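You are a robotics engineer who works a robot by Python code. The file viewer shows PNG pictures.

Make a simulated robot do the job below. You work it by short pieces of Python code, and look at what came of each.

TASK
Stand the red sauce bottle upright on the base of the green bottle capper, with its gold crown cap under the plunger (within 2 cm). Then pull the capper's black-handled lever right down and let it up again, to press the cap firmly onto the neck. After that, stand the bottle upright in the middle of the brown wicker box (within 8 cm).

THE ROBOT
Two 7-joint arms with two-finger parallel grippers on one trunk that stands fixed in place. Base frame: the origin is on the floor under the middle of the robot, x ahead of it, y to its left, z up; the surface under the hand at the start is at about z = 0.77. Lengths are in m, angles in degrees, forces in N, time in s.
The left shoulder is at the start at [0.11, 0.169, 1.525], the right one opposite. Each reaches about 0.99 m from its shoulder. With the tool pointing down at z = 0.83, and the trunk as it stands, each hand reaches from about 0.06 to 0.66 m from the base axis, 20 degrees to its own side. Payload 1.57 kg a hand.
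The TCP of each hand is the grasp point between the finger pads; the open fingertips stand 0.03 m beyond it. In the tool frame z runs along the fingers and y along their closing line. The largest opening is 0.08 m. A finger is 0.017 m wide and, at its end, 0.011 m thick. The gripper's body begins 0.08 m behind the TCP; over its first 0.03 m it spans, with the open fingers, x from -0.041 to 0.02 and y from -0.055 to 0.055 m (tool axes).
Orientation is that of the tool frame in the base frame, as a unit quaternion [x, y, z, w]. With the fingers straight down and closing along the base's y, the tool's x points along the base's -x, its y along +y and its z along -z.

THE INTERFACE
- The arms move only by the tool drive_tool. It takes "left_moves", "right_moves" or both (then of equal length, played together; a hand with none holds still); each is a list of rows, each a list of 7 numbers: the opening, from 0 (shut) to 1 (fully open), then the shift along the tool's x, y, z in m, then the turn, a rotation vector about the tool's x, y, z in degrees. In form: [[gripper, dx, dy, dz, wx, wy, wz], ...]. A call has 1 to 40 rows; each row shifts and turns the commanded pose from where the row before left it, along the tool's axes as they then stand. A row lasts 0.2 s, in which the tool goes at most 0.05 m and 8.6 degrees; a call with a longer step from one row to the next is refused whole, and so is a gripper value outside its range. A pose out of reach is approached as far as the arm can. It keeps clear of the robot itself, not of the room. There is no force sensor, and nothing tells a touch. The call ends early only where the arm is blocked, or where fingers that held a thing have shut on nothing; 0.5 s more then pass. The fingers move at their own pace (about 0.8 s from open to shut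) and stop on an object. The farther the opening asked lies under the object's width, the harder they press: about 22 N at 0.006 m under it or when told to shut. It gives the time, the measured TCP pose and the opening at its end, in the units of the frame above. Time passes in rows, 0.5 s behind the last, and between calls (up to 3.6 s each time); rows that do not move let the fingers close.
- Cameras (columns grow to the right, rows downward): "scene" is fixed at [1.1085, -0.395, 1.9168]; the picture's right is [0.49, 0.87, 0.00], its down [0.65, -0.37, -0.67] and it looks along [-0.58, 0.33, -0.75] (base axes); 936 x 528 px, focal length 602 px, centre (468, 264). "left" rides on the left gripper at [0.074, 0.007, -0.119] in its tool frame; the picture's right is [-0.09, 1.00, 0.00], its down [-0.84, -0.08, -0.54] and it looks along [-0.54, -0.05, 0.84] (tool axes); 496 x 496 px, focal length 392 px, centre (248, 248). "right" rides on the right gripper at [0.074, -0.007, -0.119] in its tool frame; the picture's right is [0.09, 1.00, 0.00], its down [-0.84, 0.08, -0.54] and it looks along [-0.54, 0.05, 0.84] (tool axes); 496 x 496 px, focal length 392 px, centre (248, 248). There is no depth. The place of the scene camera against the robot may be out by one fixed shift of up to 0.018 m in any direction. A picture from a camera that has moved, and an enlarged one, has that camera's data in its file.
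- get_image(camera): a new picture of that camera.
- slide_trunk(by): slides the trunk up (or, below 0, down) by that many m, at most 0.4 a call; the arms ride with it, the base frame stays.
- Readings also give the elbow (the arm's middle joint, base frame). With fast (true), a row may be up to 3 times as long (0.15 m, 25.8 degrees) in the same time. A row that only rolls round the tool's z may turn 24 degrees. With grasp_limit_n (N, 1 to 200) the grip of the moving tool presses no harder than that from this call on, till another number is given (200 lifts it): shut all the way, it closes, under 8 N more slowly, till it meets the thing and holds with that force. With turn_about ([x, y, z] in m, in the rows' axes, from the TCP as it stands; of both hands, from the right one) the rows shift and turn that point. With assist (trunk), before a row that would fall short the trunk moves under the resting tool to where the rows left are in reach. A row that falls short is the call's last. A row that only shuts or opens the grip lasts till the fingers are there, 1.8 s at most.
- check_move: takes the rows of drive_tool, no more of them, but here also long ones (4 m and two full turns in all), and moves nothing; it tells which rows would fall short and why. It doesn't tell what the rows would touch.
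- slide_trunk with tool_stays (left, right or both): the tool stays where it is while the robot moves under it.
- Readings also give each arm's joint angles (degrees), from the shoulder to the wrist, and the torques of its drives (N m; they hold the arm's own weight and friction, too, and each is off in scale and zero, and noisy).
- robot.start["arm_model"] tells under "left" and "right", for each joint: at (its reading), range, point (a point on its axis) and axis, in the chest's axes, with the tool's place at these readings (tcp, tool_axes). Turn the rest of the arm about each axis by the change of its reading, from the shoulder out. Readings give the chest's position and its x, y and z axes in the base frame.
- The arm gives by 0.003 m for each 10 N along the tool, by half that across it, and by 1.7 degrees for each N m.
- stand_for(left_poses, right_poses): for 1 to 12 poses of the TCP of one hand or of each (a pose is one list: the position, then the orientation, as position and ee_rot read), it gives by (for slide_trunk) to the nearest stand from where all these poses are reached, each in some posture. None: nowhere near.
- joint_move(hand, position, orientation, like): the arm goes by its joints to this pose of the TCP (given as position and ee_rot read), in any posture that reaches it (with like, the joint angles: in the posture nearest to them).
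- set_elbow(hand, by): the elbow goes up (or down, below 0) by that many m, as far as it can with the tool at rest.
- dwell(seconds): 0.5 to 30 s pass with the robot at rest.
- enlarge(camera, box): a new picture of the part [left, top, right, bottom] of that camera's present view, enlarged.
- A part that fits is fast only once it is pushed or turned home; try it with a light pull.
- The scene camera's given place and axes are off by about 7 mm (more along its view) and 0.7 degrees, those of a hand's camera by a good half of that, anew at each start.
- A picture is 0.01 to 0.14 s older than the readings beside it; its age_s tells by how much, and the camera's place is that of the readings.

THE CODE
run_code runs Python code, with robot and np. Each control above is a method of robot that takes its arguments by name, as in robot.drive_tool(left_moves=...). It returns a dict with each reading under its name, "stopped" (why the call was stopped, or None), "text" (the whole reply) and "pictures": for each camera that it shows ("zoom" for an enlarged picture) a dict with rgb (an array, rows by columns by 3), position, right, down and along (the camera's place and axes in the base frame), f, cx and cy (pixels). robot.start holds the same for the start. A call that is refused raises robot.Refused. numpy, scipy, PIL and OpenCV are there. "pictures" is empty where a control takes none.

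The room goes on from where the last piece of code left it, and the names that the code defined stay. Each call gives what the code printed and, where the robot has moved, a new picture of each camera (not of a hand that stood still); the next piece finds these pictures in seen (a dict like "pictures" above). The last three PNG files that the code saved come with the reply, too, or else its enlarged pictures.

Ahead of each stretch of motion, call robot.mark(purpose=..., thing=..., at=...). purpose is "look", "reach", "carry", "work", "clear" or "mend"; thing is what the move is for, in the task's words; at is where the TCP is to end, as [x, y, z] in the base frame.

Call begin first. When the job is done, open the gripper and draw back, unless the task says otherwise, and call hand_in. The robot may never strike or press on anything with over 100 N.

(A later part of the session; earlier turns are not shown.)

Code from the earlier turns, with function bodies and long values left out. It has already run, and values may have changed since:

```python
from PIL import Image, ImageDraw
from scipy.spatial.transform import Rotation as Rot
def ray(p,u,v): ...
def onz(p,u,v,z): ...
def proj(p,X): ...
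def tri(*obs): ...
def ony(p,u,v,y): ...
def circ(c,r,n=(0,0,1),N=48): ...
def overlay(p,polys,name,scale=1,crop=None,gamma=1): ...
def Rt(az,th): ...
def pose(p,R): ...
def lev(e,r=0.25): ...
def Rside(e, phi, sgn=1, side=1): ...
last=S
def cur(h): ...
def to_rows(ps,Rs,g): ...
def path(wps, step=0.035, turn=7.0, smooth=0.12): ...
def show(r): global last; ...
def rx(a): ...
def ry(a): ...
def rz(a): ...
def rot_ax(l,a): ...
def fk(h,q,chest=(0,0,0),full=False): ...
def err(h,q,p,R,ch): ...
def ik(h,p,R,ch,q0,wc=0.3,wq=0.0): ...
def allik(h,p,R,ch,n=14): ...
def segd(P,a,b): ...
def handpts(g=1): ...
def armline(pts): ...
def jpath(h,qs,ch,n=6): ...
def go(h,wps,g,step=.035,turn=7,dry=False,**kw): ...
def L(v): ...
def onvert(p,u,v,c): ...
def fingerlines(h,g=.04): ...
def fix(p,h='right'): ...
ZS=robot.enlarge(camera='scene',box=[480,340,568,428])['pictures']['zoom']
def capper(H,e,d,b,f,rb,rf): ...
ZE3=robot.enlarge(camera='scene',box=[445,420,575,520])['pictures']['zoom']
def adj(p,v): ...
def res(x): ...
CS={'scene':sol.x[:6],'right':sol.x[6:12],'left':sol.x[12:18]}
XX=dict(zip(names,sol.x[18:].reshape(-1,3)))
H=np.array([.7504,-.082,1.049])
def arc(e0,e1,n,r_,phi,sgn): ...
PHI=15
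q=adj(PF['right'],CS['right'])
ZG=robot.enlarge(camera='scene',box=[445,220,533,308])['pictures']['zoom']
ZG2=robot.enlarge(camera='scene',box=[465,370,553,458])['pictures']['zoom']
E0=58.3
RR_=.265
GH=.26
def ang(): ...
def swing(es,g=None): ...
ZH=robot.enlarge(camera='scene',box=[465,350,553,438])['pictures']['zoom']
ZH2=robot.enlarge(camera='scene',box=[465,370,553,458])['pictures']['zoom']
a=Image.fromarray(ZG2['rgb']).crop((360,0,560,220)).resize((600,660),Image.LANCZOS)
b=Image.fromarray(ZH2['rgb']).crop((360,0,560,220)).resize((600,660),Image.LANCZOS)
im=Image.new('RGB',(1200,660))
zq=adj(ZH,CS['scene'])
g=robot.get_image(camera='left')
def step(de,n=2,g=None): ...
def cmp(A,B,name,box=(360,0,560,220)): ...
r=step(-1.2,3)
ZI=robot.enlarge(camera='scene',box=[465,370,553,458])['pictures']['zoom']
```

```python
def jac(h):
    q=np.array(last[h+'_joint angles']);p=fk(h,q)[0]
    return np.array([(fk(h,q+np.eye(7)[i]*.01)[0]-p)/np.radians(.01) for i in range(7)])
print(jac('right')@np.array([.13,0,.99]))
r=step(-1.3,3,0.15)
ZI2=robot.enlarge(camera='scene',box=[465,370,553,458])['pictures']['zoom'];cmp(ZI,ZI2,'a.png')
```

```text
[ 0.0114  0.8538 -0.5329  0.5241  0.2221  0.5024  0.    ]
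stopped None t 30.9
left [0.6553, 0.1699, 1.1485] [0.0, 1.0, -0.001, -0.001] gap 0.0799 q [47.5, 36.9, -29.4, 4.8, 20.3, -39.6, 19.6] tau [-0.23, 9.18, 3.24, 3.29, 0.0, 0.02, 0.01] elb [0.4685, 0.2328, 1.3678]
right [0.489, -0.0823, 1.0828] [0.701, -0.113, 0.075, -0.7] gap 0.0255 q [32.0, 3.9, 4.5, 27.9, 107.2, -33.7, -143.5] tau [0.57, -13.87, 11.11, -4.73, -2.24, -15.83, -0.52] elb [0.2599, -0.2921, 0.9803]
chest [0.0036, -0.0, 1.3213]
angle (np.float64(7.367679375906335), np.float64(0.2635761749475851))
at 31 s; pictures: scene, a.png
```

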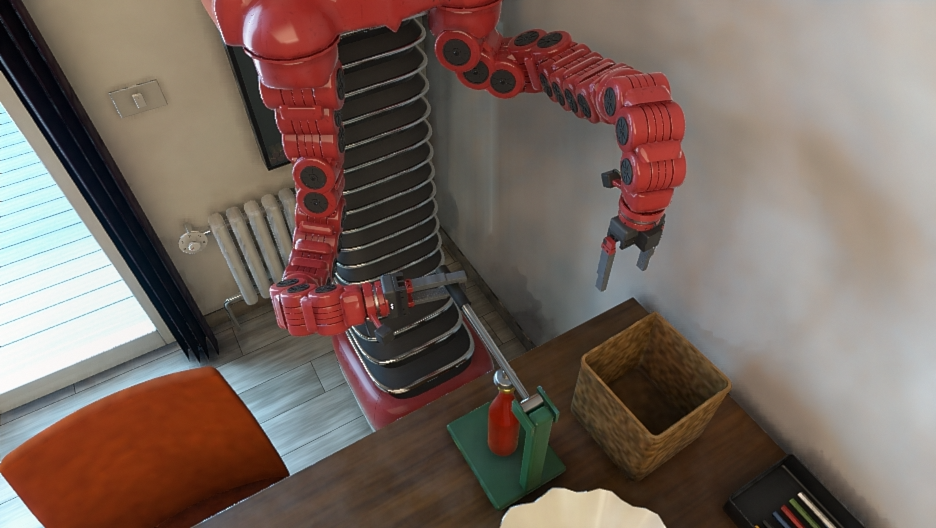

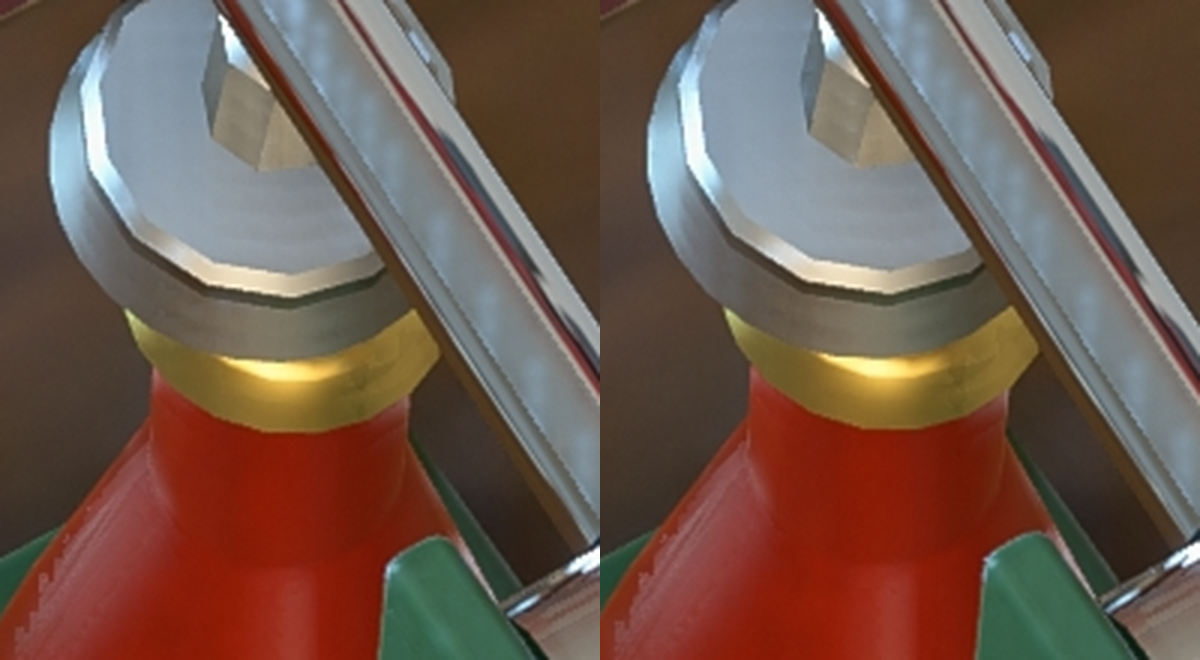

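```python
import cv2
def shift(A,B,box):
    l,t,r_,b=box;a=cv2.cvtColor(A['rgb'],cv2.COLOR_RGB2GRAY)[t:b,l:r_].astype(np.float32);c=cv2.cvtColor(B['rgb'],cv2.COLOR_RGB2GRAY)[t:b,l:r_].astype(np.float32)
    w=np.eye(2,3,dtype=np.float32);_,w=cv2.findTransformECC(a,c,w,cv2.MOTION_TRANSLATION,(3,100,1e-5),None,5);return w[:,2].round(2)
for n,box in dict(near=(80,300,160,380),cheek=(700,220,790,330),post=(580,310,640,410),bottlefoot=(335,440,520,525),box=(825,180,920,330)).items():
    print(n,[shift(ZG2,Z,box) for Z in(ZH2,ZI,ZI2)])
ZJ=robot.enlarge(camera='scene',box=[445,420,575,520])['pictures']['zoom']
for n,box in dict(near=(120,5,180,70),far1=(370,440,450,495),far2=(720,220,780,290)).items(): print(n,shift(ZE3,ZJ,box))
```

```text
near [array([-0.59,  0.11], dtype=float32), array([-0.62,  0.09], dtype=float32), array([-0.62,  0.03], dtype=float32)]
cheek [array([-0.61,  0.5 ], dtype=float32), array([-0.66,  0.42], dtype=float32), array([-1.35, -1.17], dtype=float32)]
post [array([-0.26,  0.11], dtype=float32), array([-0.29,  0.04], dtype=float32), array([-1.06, -1.53], dtype=float32)]
bottlefoot [array([-0.3 ,  0.43], dtype=float32), array([-0.3 ,  0.51], dtype=float32), array([-0.3 ,  0.19], dtype=float32)]
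box [array([ 0.32, -0.07], dtype=float32), array([ 0.33, -0.11], dtype=float32), array([ 0.27, -0.11], dtype=float32)]
near [-0.21 -0.21]
far1 [ 0.05 -0.06]
far2 [0.22 0.53]
at 31 s; pictures: 205_zoom.png
```

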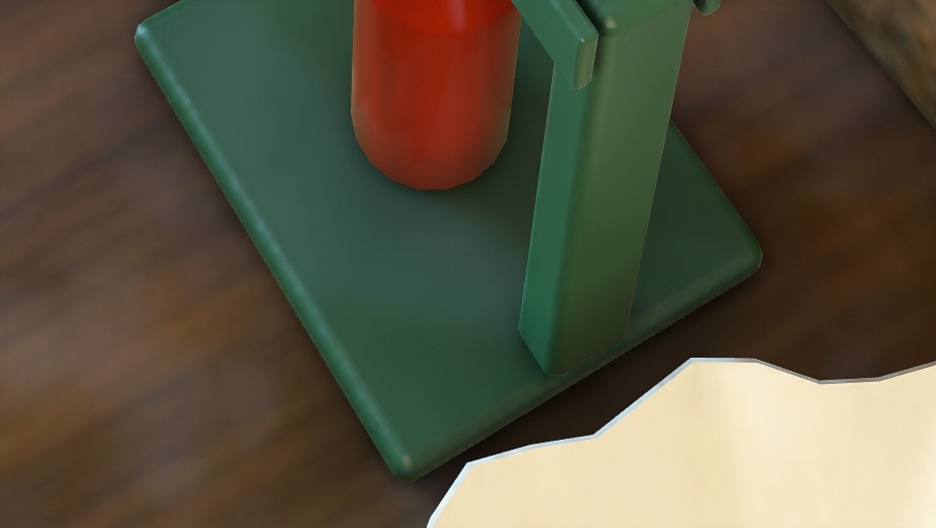

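```python
pb_,Rb_=np.array([0.4891,-0.082,1.0849]),Rot.from_quat([0.707,-0.127,0.061,-0.694])
Q=Rot.from_rotvec([0,np.radians(-2.5),0]);pc_,Rc_=H+Q.apply(pb_-H),Q*Rb_
es=[7.5,11,16,22,28,34,40,46,51,55,57.3]
w=[(pc_,Rc_)]+[(lev(e,.264),Rside(e,PHI,-1,1)) for e in es]
rows=to_rows([a for a,b in w],[b for a,b in w],[.15]+[GH]*10);print(np.round(rows[0],4))
c=robot.check_move(right_moves=rows)['text'];print(c);assert c.startswith('every')
robot.mark(purpose='work',thing="capper's black-handled lever",at=L(lev(57.3,.264)))
r=robot.drive_tool(right_moves=rows);show(r);print(ang())
ZK=robot.enlarge(camera='scene',box=[465,370,553,458])['pictures']['zoom'];cmp(ZG2,ZK,'a.png')
```

```text
[ 0.15    0.0004 -0.01    0.     -0.8716 -0.3146  4.4893]
every row is in reach
stopped None t 33.6
left [0.6556, 0.1695, 1.1488] [0.0, 1.0, -0.001, -0.001] gap 0.0799 q [47.8, 36.9, -29.5, 4.9, 20.3, -39.7, 19.7] tau [-0.11, 9.32, 3.1, 3.57, 0.08, 0.01, 0.05] elb [0.4677, 0.2358, 1.3669]
right [0.6069, -0.0834, 1.2738] [0.659, -0.416, -0.257, -0.571] gap 0.0246 q [14.2, 20.6, 10.9, 19.7, 108.2, -35.8, -73.5] tau [1.25, 15.24, 0.86, 2.35, 1.39, 0.87, -0.04] elb [0.4407, -0.335, 1.1837]
chest [0.0057, 0.0001, 1.3216]
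(np.float64(57.44807002940321), np.float64(0.26669700035808436))
at 34 s; pictures: scene, right, a.png
```

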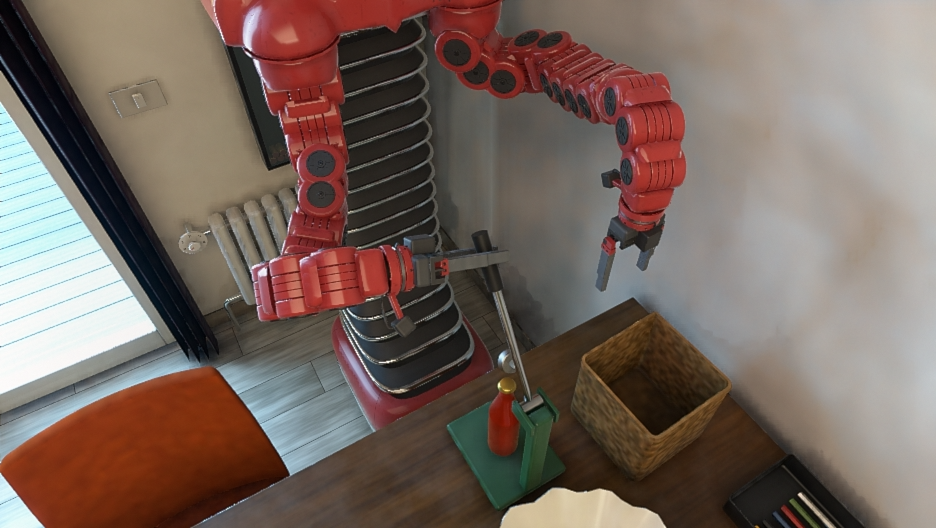

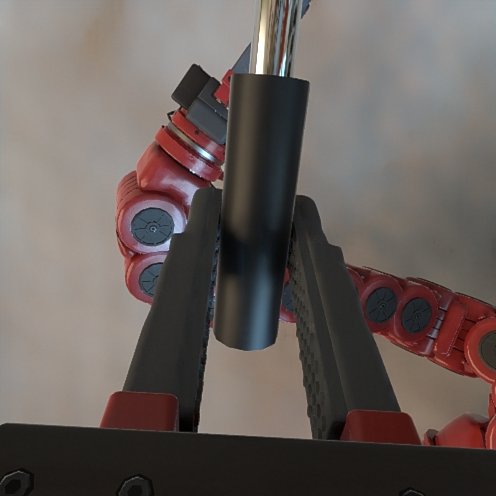

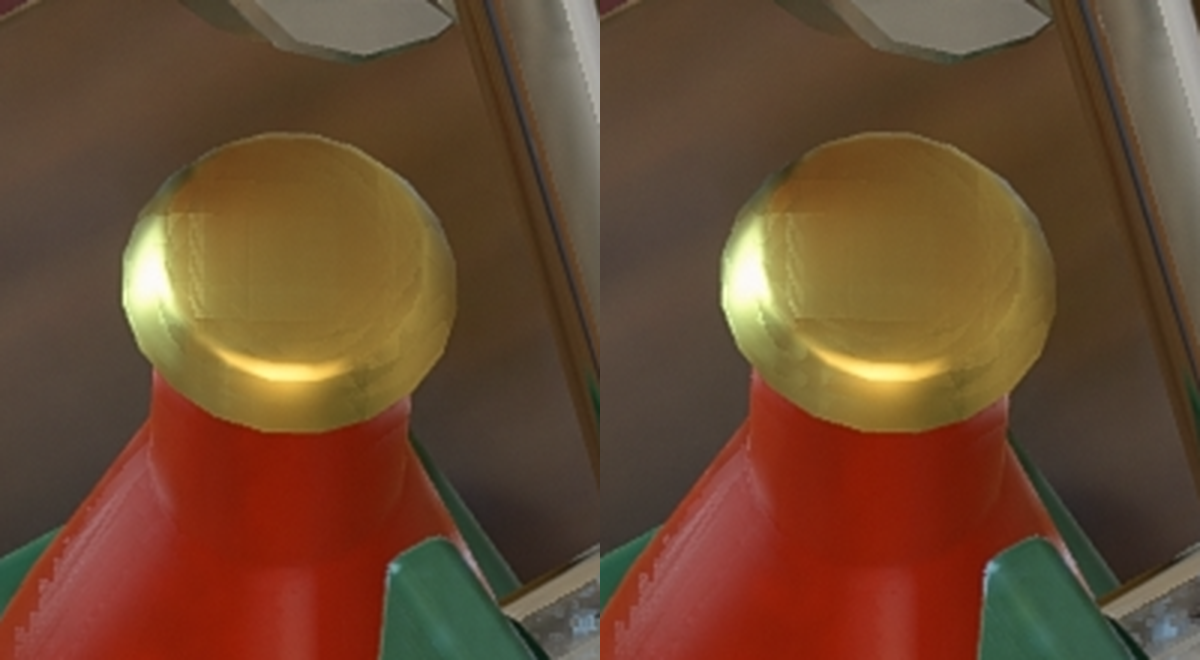

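```python
ZX=adj(robot.enlarge(camera='scene',box=[560,305,740,485])['pictures']['zoom'],CS['scene'])
ZY=adj(robot.enlarge(camera='left',box=[140,70,410,340])['pictures']['zoom'],CS['left'])
overlay(ZX,[],'a.png',2,(200,0,740,528),.5);overlay(ZY,[],'b.png',2,None,.5)
N=np.array([.683,-.082,.992]);BC=(XX['x2']+XX['x4'])/2;print(BC)
pl0,Rl0=cur('left')
for az in(-30,):
  RN=Rt(az,40);preN=N-.10*RN.apply([0,0,1])
  tail=[(preN,RN),(N,RN),(np.array([.65,0.0,1.04]),RN),(np.array([.66,.04,1.21]),Rt(-20,40)),(np.array([BC[0],BC[1],1.22]),Rt(0,40)),(np.array([BC[0],BC[1],.975]),Rt(0,40))]
  for name,via in dict(direct=[],v1=[(np.array([.69,.17,1.13]),Rt(0,70))],v2=[(np.array([.66,.14,1.10]),Rt(-5,65))],v3=[(np.array([.70,.15,1.14]),Rt(0,70)),(np.array([.67,.06,1.09]),Rt(-15,48))]).items():
    w=[(pl0,Rl0)]+via+tail
    print(name,robot.check_move(left_moves=to_rows([a for a,b in w],[b for a,b in w],1))['text'])
```

```text
[0.7722 0.1872 0.9611]
direct left hand would fall short: row 1, 2, 3, 4, 5, 6 (row 1: joint 3, 6 at its end (1 is at the shoulder); short by 0.206 m and 51.0 degrees; another posture of the arm reaches the last pose; with assist the robot looks for a place from which the rows are in reach)
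v1 left hand would fall short: row 1, 2, 3, 4, 5, 6, 7 (row 1: joint 3, 6 at its end (1 is at the shoulder); short by 0.016 m and 9.0 degrees; another posture of the arm reaches the last pose; with assist the robot looks for a place from which the rows are in reach)
v2 left hand would fall short: row 1, 2, 3, 4, 5, 6, 7 (row 1: joint 3, 6 at its end (1 is at the shoulder); short by 0.041 m and 18.0 degrees; another posture of the arm reaches the last pose; with assist the robot looks for a place from which the rows are in reach)
v3 left hand would fall short: row 1, 2, 3, 4, 5, 6, 7 (row 1: joint 3, 6 at its end (1 is at the shoulder); short by 0.011 m and 5.0 degrees; another posture of the arm reaches the last pose; with assist the robot looks for a place from which the rows are in reach)
at 34 s; pictures: scene, a.png, b.png
```

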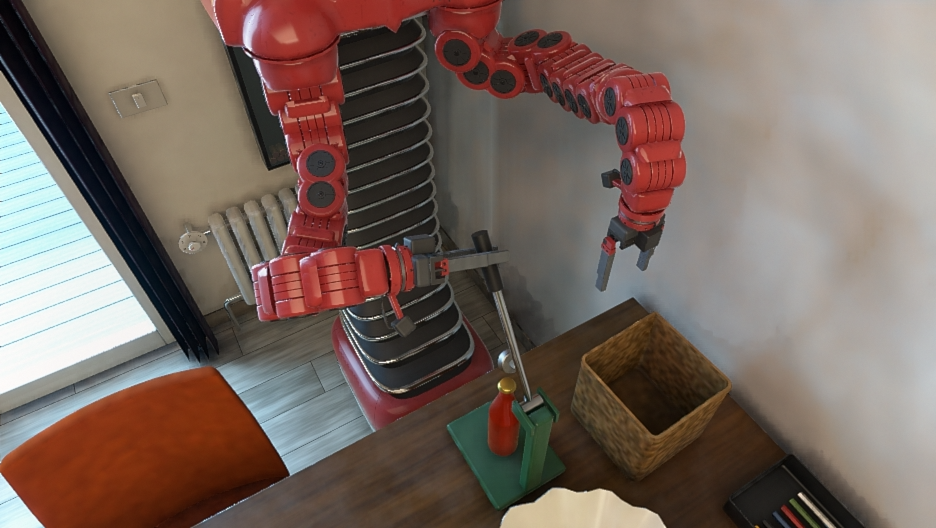

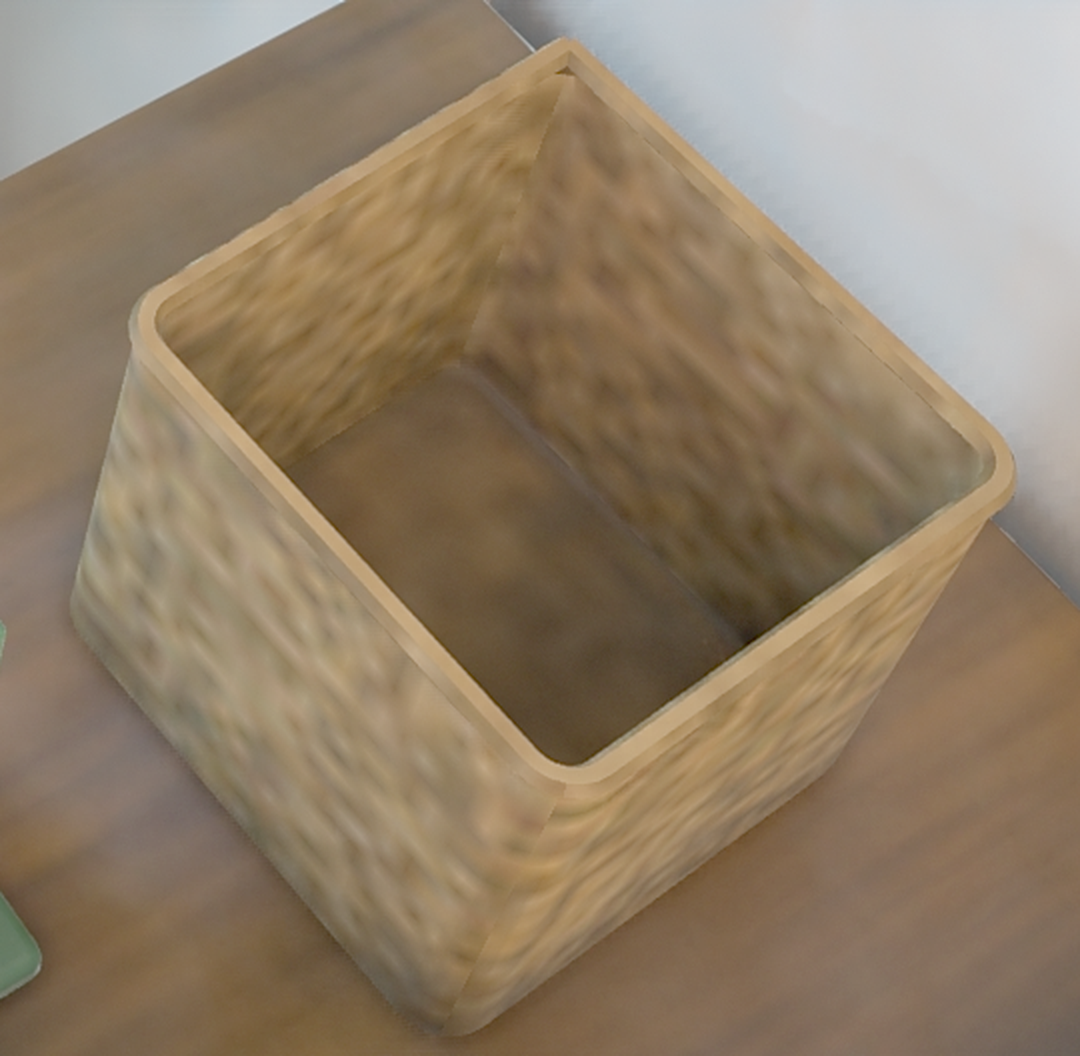

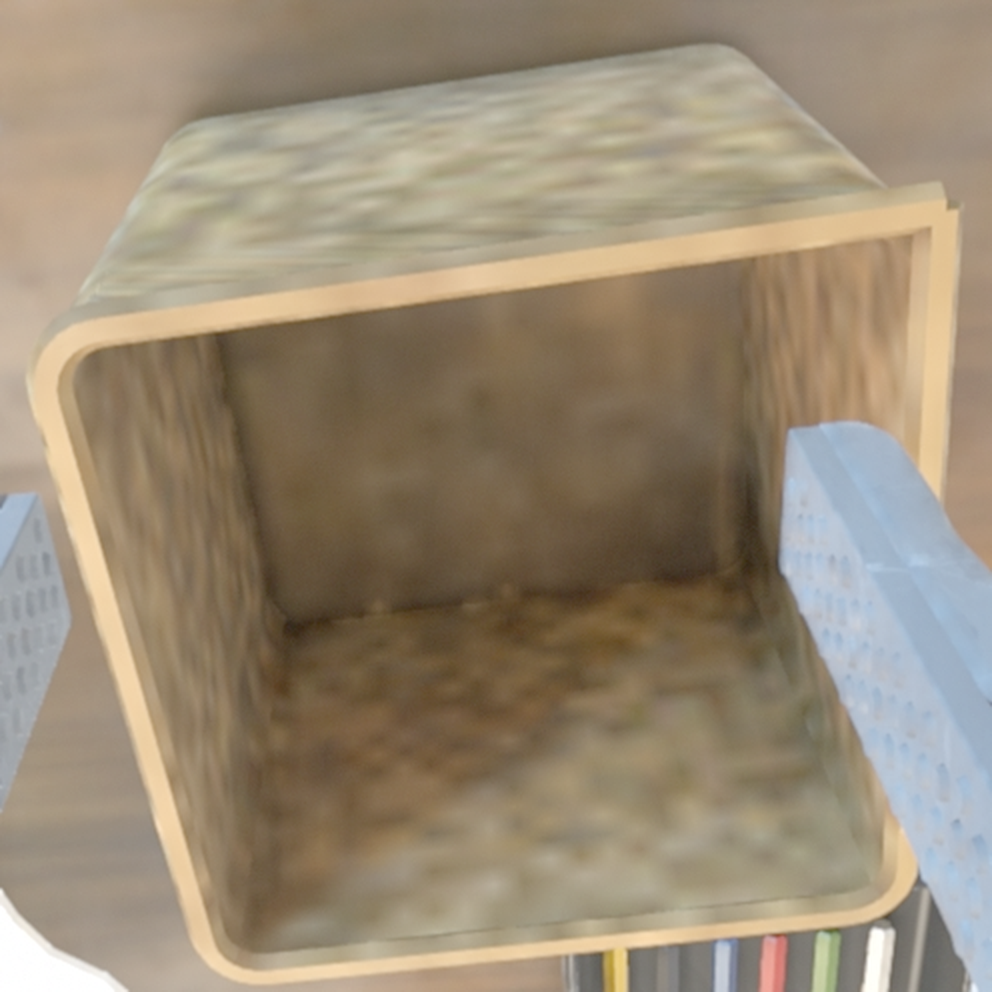

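```python
ql=np.array(last['left_joint angles']);ch=np.array(last['chest position'])
sols=allik('left',preN,RN,ch,20)
for q in sols: print(q.round(0))
off=pl0-fk('left',ql,ch)[0]
cands={}
for j3 in(-28,-15,0,15):
    qt,e=ik('left',preN,RN,ch,np.array([10-1.2*j3,8,j3,33,10+1.3*j3,-28,1.2*j3]),wc=0,wq=.02)
    w,Q=jpath('left',[ql,qt],ch,10)
    w=[(pl0,Rl0)]+[(p+off*(1-i/10),R) for i,(p,R) in enumerate(w)][1:]
    cands[j3]=w
    ww=w+tail[1:]
    print(j3,qt.round(0),round(e,2),[w[i][0].round(2) for i in(2,4,6,8)],robot.check_move(left_moves=to_rows([a for a,b in ww],[b for a,b in ww],1))['text'])
```

```text
[ -21.    9.   28.   33. -125.   30. -152.]
[-20.   9.  25.  33.  51. -31.  26.]
[-18.   8.  14.  34.  36. -34.  15.]
[-17.   9. -26.  34. -38. -34. -41.]
-28 [-17.   9. -28.  34. -41. -34. -44.] 0.01 [array([0.7 , 0.04, 1.17]), array([ 0.71, -0.06,  1.2 ]), array([ 0.7 , -0.11,  1.2 ]), array([ 0.67, -0.1 ,  1.15])] every row is in reach
-15 [-18.   8. -12.  34. -14. -37. -24.] 0.01 [array([0.7 , 0.06, 1.17]), array([ 0.72, -0.01,  1.18]), array([ 0.71, -0.05,  1.15]), array([ 0.68, -0.06,  1.1 ])] every row is in reach
0 [-17.   8.   2.  34.  14. -37.  -2.] 0.01 [array([0.71, 0.08, 1.18]), array([0.74, 0.03, 1.17]), array([0.73, 0.01, 1.13]), array([ 0.69, -0.01,  1.08])] every row is in reach
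15 [-18.   9.  16.  34.  38. -34.  17.] 0.0 [array([0.72, 0.1 , 1.19]), array([0.76, 0.08, 1.19]), array([0.76, 0.07, 1.14]), array([0.71, 0.04, 1.1 ])] every row is in reach
at 34 s; pictures: scene
```

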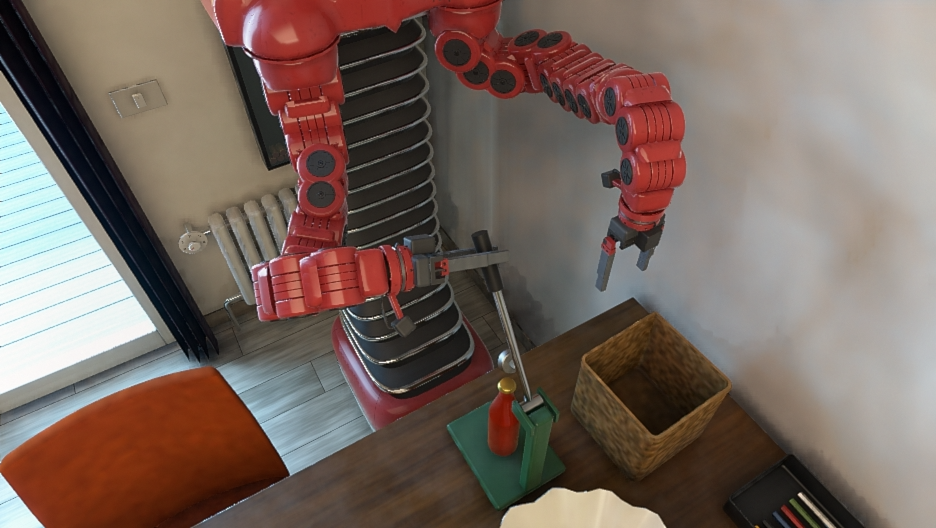

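```python
er=np.radians(58.3);a_=np.array([-np.cos(er),0,np.sin(er)]);n_=np.array([np.sin(er),0,np.cos(er)])
PLU=np.array(circ(H+a_*.069-n_*.037,.02,n_,16)+[H+a_*.069-n_*.037]+circ(H+a_*.069-n_*.025,.017,n_,16))
def boxd(P,lo,hi): return np.linalg.norm(np.maximum(np.maximum(np.array(lo)-P,P-np.array(hi)),0),axis=1).min()
def clear(p,R,g=1):
    hp=p+R.apply(handpts(g))
    return np.array([segd(hp,H,lev(58.3,.305)).min()-.012,np.linalg.norm(hp[:,None]-PLU,axis=2).min(),boxd(hp,[.735,-.11,1.02],[.792,-.055,1.07]),boxd(hp,[.665,.08,.77],[.88,.295,.972]),segd(hp,np.array([.683,-.082,.96]),np.array([.683,-.082,1.02])).min()-.016])
print('floor',tri((ZX,200+465/2,355/2),(ZY,745/2,110/2)),onz(ZY,290/2,622/2,.778),onz(ZY,750/2,570/2,.778),onz(ZX,200+465/2,355/2,.778),onz(ZX,200+745/2,640/2,.778),onz(ZY,745/2,300/2,.778))
RN=Rt(-35,40);preN=N-.09*RN.apply([0,0,1])
tail=[(preN,RN),(N,RN),(np.array([.65,0.0,1.04]),RN),(np.array([.66,.04,1.21]),Rt(-20,40)),(np.array([BC[0],BC[1],1.22]),Rt(0,40)),(np.array([BC[0],BC[1],.975]),Rt(0,40))]
for j3 in(12,20):
    qt,e=ik('left',preN,RN,ch,np.array([-18,8,j3,33,5+1.3*j3,-32,1.2*j3]),wc=0,wq=.02)
    w,Q=jpath('left',[ql,qt],ch,10)
    w=[(pl0,Rl0)]+[(p+off*(1-i/10),R) for i,(p,R) in enumerate(w)][1:];cands[j3]=w
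    ps,Rs=path(w,.035,7);rows=to_rows(ps,Rs,.8)
    print(j3,qt.round(0),len(rows),robot.check_move(left_moves=rows+to_rows([a for a,b in tail],[b for a,b in tail],.8))['text'])
    for p,R in zip(ps+[(preN+N)/2,N],Rs+[RN,RN]): print(p,(p-.215*R.apply([0,0,1])).round(2),clear(p,R,.8).round(3))
```

```text
floor (array([0.6846, 0.2689, 0.7917]), [0.0041, 0.0041]) [0.8692 0.1033 0.778 ] [0.8617 0.2839 0.778 ] [0.6777 0.2729 0.778 ] [0.8175 0.2798 0.778 ] [0.7536 0.2778 0.778 ]
12 [-15.   9.  10.  33.  35. -34.   4.] 14 every row is in reach
[0.6556 0.1695 1.1488] [0.66 0.17 1.36] [0.185 0.19  0.199 0.147 0.214]
[0.6644 0.1571 1.1545] [0.66 0.17 1.37] [0.176 0.177 0.186 0.15  0.205]
[0.6816 0.1342 1.1652] [0.66 0.17 1.38] [0.155 0.156 0.164 0.157 0.191]
[0.6982 0.114  1.1752] [0.66 0.17 1.38] [0.134 0.141 0.15  0.163 0.183]
[0.7143 0.0962 1.1842] [0.67 0.17 1.38] [0.117 0.131 0.143 0.169 0.18 ]
[0.7299 0.0816 1.1883] [0.67 0.17 1.37] [0.107 0.127 0.136 0.17  0.18 ]
[0.7444 0.0699 1.1874] [0.67 0.17 1.36] [0.102 0.125 0.131 0.168 0.18 ]
[0.7546 0.0605 1.1726] [0.66 0.17 1.33] [0.096 0.117 0.116 0.153 0.169]
[0.7516 0.0509 1.1421] [0.64 0.16 1.29] [0.078 0.094 0.085 0.124 0.14 ]
[0.7361 0.0389 1.1145] [0.62 0.15 1.26] [0.057 0.065 0.055 0.101 0.105]
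[0.7147 0.0235 1.0932] [0.59 0.12 1.23] [0.039 0.04  0.036 0.087 0.069]
[0.6907 0.0057 1.0772] [0.56 0.1  1.22] [0.035 0.019 0.038 0.084 0.039]
[ 0.6655 -0.0132  1.0647] [0.53 0.08 1.2 ] [0.055 0.029 0.061 0.09  0.024]
[ 0.6397 -0.0326  1.0542] [0.51 0.06 1.19] [0.076 0.055 0.064 0.101 0.028]
[ 0.6265 -0.0425  1.0499] [0.49 0.05 1.19] [0.079 0.057 0.068 0.108 0.038]
[ 0.6548 -0.0622  1.0209] [0.52 0.03 1.16] [0.062 0.055 0.036 0.108 0.017]
[ 0.683 -0.082  0.992] [0.55 0.01 1.13] [0.057 0.027 0.031 0.094 0.016]
20 [-17.   9.  17.  32.  46. -32.  11.] 15 every row is in reach
[0.6556 0.1695 1.1488] [0.66 0.17 1.36] [0.185 0.19  0.199 0.147 0.214]
[0.6648 0.1581 1.1551] [0.66 0.17 1.37] [0.178 0.178 0.187 0.151 0.206]
[0.683  0.1377 1.1668] [0.66 0.17 1.38] [0.159 0.16  0.167 0.158 0.195]
[0.7008 0.1205 1.1778] [0.67 0.17 1.38] [0.14  0.148 0.156 0.165 0.19 ]
[0.7181 0.106  1.1883] [0.67 0.18 1.38] [0.128 0.143 0.152 0.172 0.191]
[0.7352 0.0954 1.194 ] [0.67 0.19 1.38] [0.123 0.143 0.15  0.175 0.195]
[0.7514 0.0885 1.1958] [0.67 0.19 1.37] [0.125 0.148 0.15  0.175 0.201]
[0.7649 0.0849 1.1863] [0.67 0.2  1.34] [0.128 0.149 0.143 0.165 0.199]
[0.7673 0.0811 1.1587] [0.65 0.19 1.3 ] [0.119 0.135 0.12  0.139 0.179]
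[0.7535 0.0698 1.1291] [0.63 0.18 1.27] [0.095 0.106 0.09  0.112 0.145]
[0.733  0.0525 1.108 ] [0.6  0.15 1.24] [0.069 0.075 0.061 0.094 0.108]
[0.7105 0.0321 1.0919] [0.57 0.13 1.23] [0.048 0.048 0.042 0.085 0.073]
[0.6873 0.0105 1.0788] [0.55 0.1  1.21] [0.04  0.022 0.043 0.084 0.042]
[ 0.6635 -0.0109  1.0666] [0.53 0.08 1.2 ] [0.056 0.029 0.063 0.09  0.027]
[ 0.639  -0.032   1.0552] [0.5  0.06 1.19] [0.076 0.055 0.065 0.101 0.029]
[ 0.6265 -0.0425  1.0499] [0.49 0.05 1.19] [0.079 0.057 0.068 0.108 0.038]
[ 0.6548 -0.0622  1.0209] [0.52 0.03 1.16] [0.062 0.055 0.036 0.108 0.017]
[ 0.683 -0.082  0.992] [0.55 0.01 1.13] [0.057 0.027 0.031 0.094 0.016]
at 34 s; pictures: scene
```

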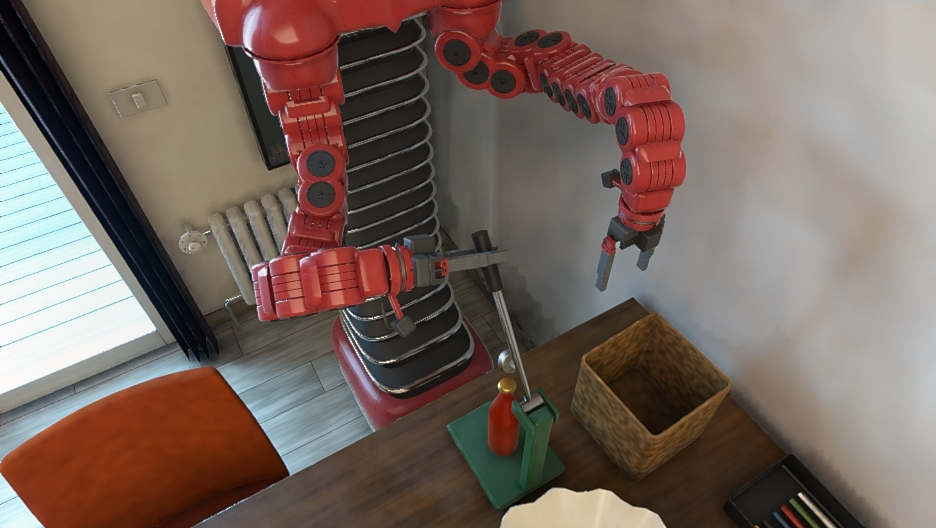

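```python
w=cands[20]
for i,(p,R) in enumerate(w): print(i,p,R.apply([0,0,1]).round(2),R.apply([0,1,0]).round(2))
opts={}
for k in(2,3,4,5,6):
    opts[k]=w[:k+1]+[(np.array([.685,.055,1.10]),Rt(-36,44)),(preN,RN)]
opts['a']=[w[0],(np.array([.70,.11,1.15]),Rt(-15,68)),(np.array([.68,.05,1.10]),Rt(-32,50)),(preN,RN)]
opts['b']=[w[0],(np.array([.71,.11,1.17]),Rt(-25,65)),(np.array([.685,.05,1.10]),Rt(-35,47)),(preN,RN)]
for k,ww in opts.items():
    ps,Rs=path(ww,.035,7);rows=to_rows(ps,Rs,.75)
    print(k,len(rows),np.min([clear(p,R,.75) for p,R in zip(ps,Rs)],0).round(3),robot.check_move(left_moves=rows+to_rows([a for a,b in tail],[b for a,b in tail],.75))['text'][:170])
pr,Rr=cur('right')
for tgt,Rq in(((pr-.09*Rr.apply([0,0,1])+[-.01,-.01,-.03]),Rr),(np.array([.575,-.22,1.23]),Rside(45,20,-1,1))):
    ps,Rs=path([(pr,Rr),(pr+[-.003,-.05,.004],Rr),(tgt,Rq)],.03,7);print(tgt,len(ps),robot.check_move(right_moves=to_rows(ps,Rs,.8))['text'][:170],min(clear(p,R,.8)[0] for p,R in zip(ps,Rs)))
```

```text
0 [0.6556 0.1695 1.1488] [-0. -0. -1.] [-0.  1. -0.]
1 [0.6943 0.1264 1.1738] [ 0.13 -0.21 -0.97] [ 0.05  0.98 -0.21]
2 [0.7253 0.1011 1.1912] [ 0.25 -0.38 -0.89] [ 0.09  0.93 -0.37]
3 [0.7489 0.0893 1.1961] [ 0.35 -0.48 -0.81] [ 0.12  0.87 -0.47]
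4 [0.7639 0.0853 1.1879] [ 0.43 -0.53 -0.73] [ 0.13  0.84 -0.53]
5 [0.7689 0.0831 1.1696] [ 0.51 -0.54 -0.68] [ 0.15  0.83 -0.54]
6 [0.7633 0.0776 1.1458] [ 0.57 -0.51 -0.64] [ 0.18  0.84 -0.51]
7 [0.7469 0.0645 1.1212] [ 0.61 -0.48 -0.63] [ 0.23  0.87 -0.43]
8 [0.7196 0.0405 1.0979] [ 0.64 -0.45 -0.63] [ 0.31  0.89 -0.32]
9 [0.6804 0.0042 1.0752] [ 0.64 -0.43 -0.63] [ 0.43  0.89 -0.17]
10 [ 0.6265 -0.0425  1.0499] [ 0.63 -0.44 -0.64] [0.57 0.82 0.  ]
2 15 [0.075 0.046 0.068 0.087 0.034] every row is in reach
3 16 [0.077 0.048 0.068 0.085 0.034] every row is in reach
4 17 [0.078 0.049 0.068 0.085 0.035] every row is in reach
5 18 [0.078 0.049 0.068 0.086 0.035] every row is in reach
6 18 [0.078 0.048 0.068 0.087 0.036] every row is in reach
a 12 [0.072 0.044 0.068 0.089 0.033] left hand would fall short: row 5, 6, 7, 8, 9, 10, 11, 12, 13, 14, 15, 16 (row 5: joint 3, 6 at its end (1 is at the shoulder); short by 0.015 m and 6.0 degrees; another 
b 13 [0.07  0.043 0.068 0.087 0.032] left hand would fall short: row 7, 8, 9, 10, 11, 12, 13 (row 7: joint 3, 6 at its end (1 is at the shoulder); short by 0.019 m and 5.0 degrees; another posture of the arm
[ 0.5846 -0.1804  1.2632] 6 every row is in reach 0.015907512118940842
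[ 0.575 -0.22   1.23 ] 8 every row is in reach 0.015907512118940842
at 34 s; pictures: scene
```

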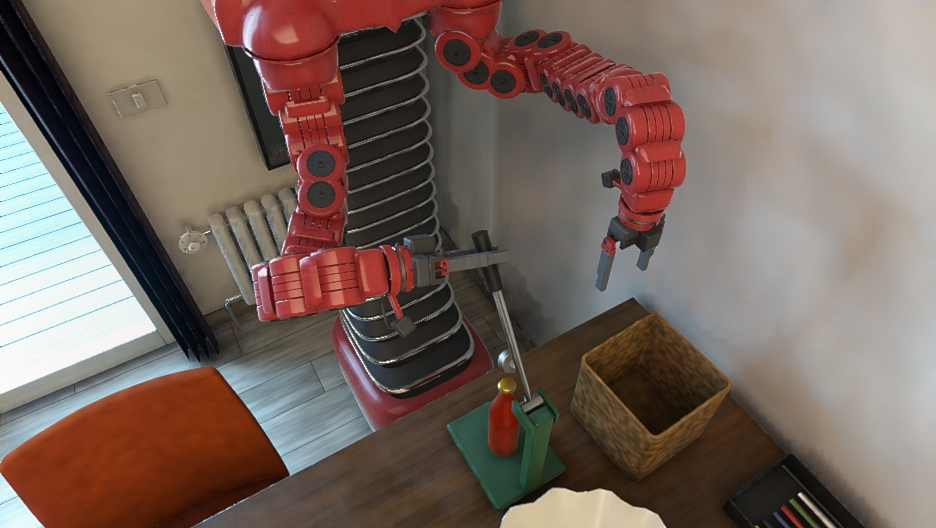

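```python
tgt=np.array([.575,-.23,1.23])
robot.mark(purpose='clear',thing="capper's black-handled lever",at=L(tgt))
ps,Rs=path([(pr,Rr),(pr+[-.002,-.05,.003],Rr),(tgt,Rside(48,18,-1,1))],.03,7)
rows=[[1,0,0,0,0,0,0]]+to_rows(ps,Rs,1)
c=robot.check_move(right_moves=rows)['text'];assert c.startswith('every'),c
r=robot.drive_tool(right_moves=rows);show(r);assert r['stopped'] is None
robot.mark(purpose='reach',thing='red sauce bottle',at=L(N))
r=go('left',opts[3][1:],.75)
```

```text
stopped None t 38.6
left [0.6538, 0.1689, 1.1492] [0.0, 1.0, 0.0, -0.001] gap 0.0799 q [47.9, 37.1, -29.6, 4.6, 20.8, -39.4, 19.6] tau [0.7, 9.38, 3.22, 3.55, 0.02, 0.06, 0.1] elb [0.471, 0.2345, 1.3697]
right [0.5761, -0.2265, 1.231] [0.679, -0.387, -0.181, -0.597] gap 0.0799 q [29.5, 20.0, 12.2, 17.4, 114.1, -39.7, -93.8] tau [0.6, 13.9, 0.84, 1.61, 1.44, 0.51, 0.0] elb [0.3775, -0.4256, 1.1597]
chest [0.0035, -0.0008, 1.3231]
16 every row is in reach
stopped None t 44.2
left [0.6255, -0.0424, 1.0507] [0.271, 0.865, -0.127, 0.402] gap 0.06 q [-10.5, 8.7, -29.8, 32.9, -38.1, -34.2, -49.1] tau [0.35, 10.28, -2.53, 1.48, 1.22, 0.43, 0.07] elb [0.309, -0.0066, 1.1226]
right [0.5722, -0.2305, 1.2283] [0.681, -0.386, -0.176, -0.597] gap 0.0799 q [27.8, 19.9, 13.9, 17.3, 115.8, -39.7, -94.8] tau [0.31, 13.98, 0.82, 2.68, 1.45, 0.54, 0.01] elb [0.3716, -0.4248, 1.1624]
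chest [0.0036, -0.0011, 1.3215]
at 44 s; pictures: scene, right, left
```

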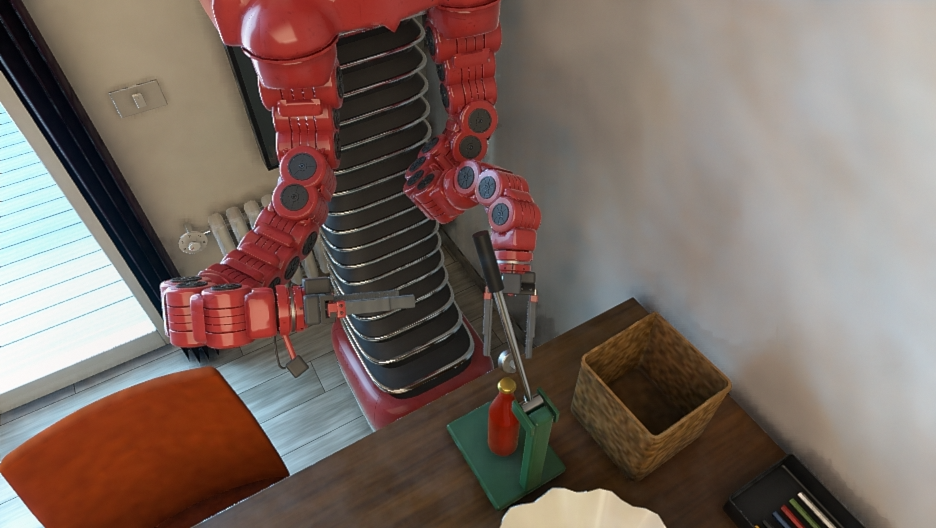

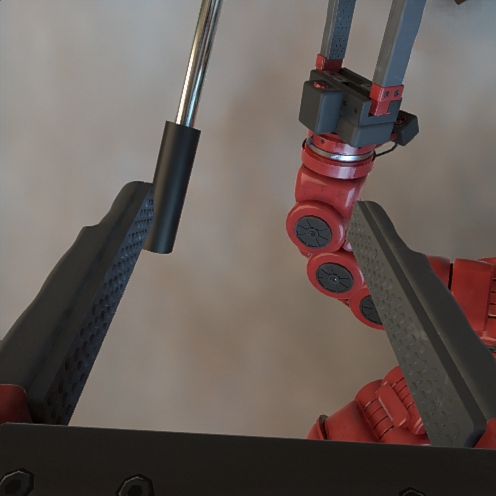

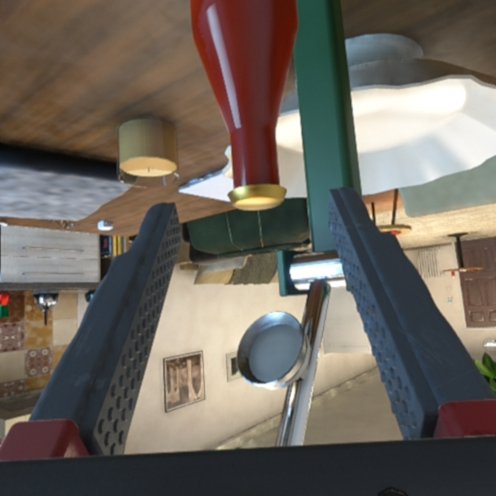

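```python
PH=dict(seen)
ZP=adj(robot.enlarge(camera='left',box=[225,295,335,405])['pictures']['zoom'],CS['left'])
ZQ=adj(robot.enlarge(camera='left',box=[205,115,315,225])['pictures']['zoom'],CS['left'])
ZT=adj(robot.enlarge(camera='left',box=[170,170,420,420])['pictures']['zoom'],CS['left'])
overlay(ZP,[],'a.png',2);overlay(ZQ,[],'b.png',2)
overlay(ZT,capper(H,58.3,.069,.030,.037,.016,.019)+[circ((.6835,-.082,1.012),.016)],'c.png',2)
```

```text
at 44 s; pictures: a.png, b.png, c.png
```

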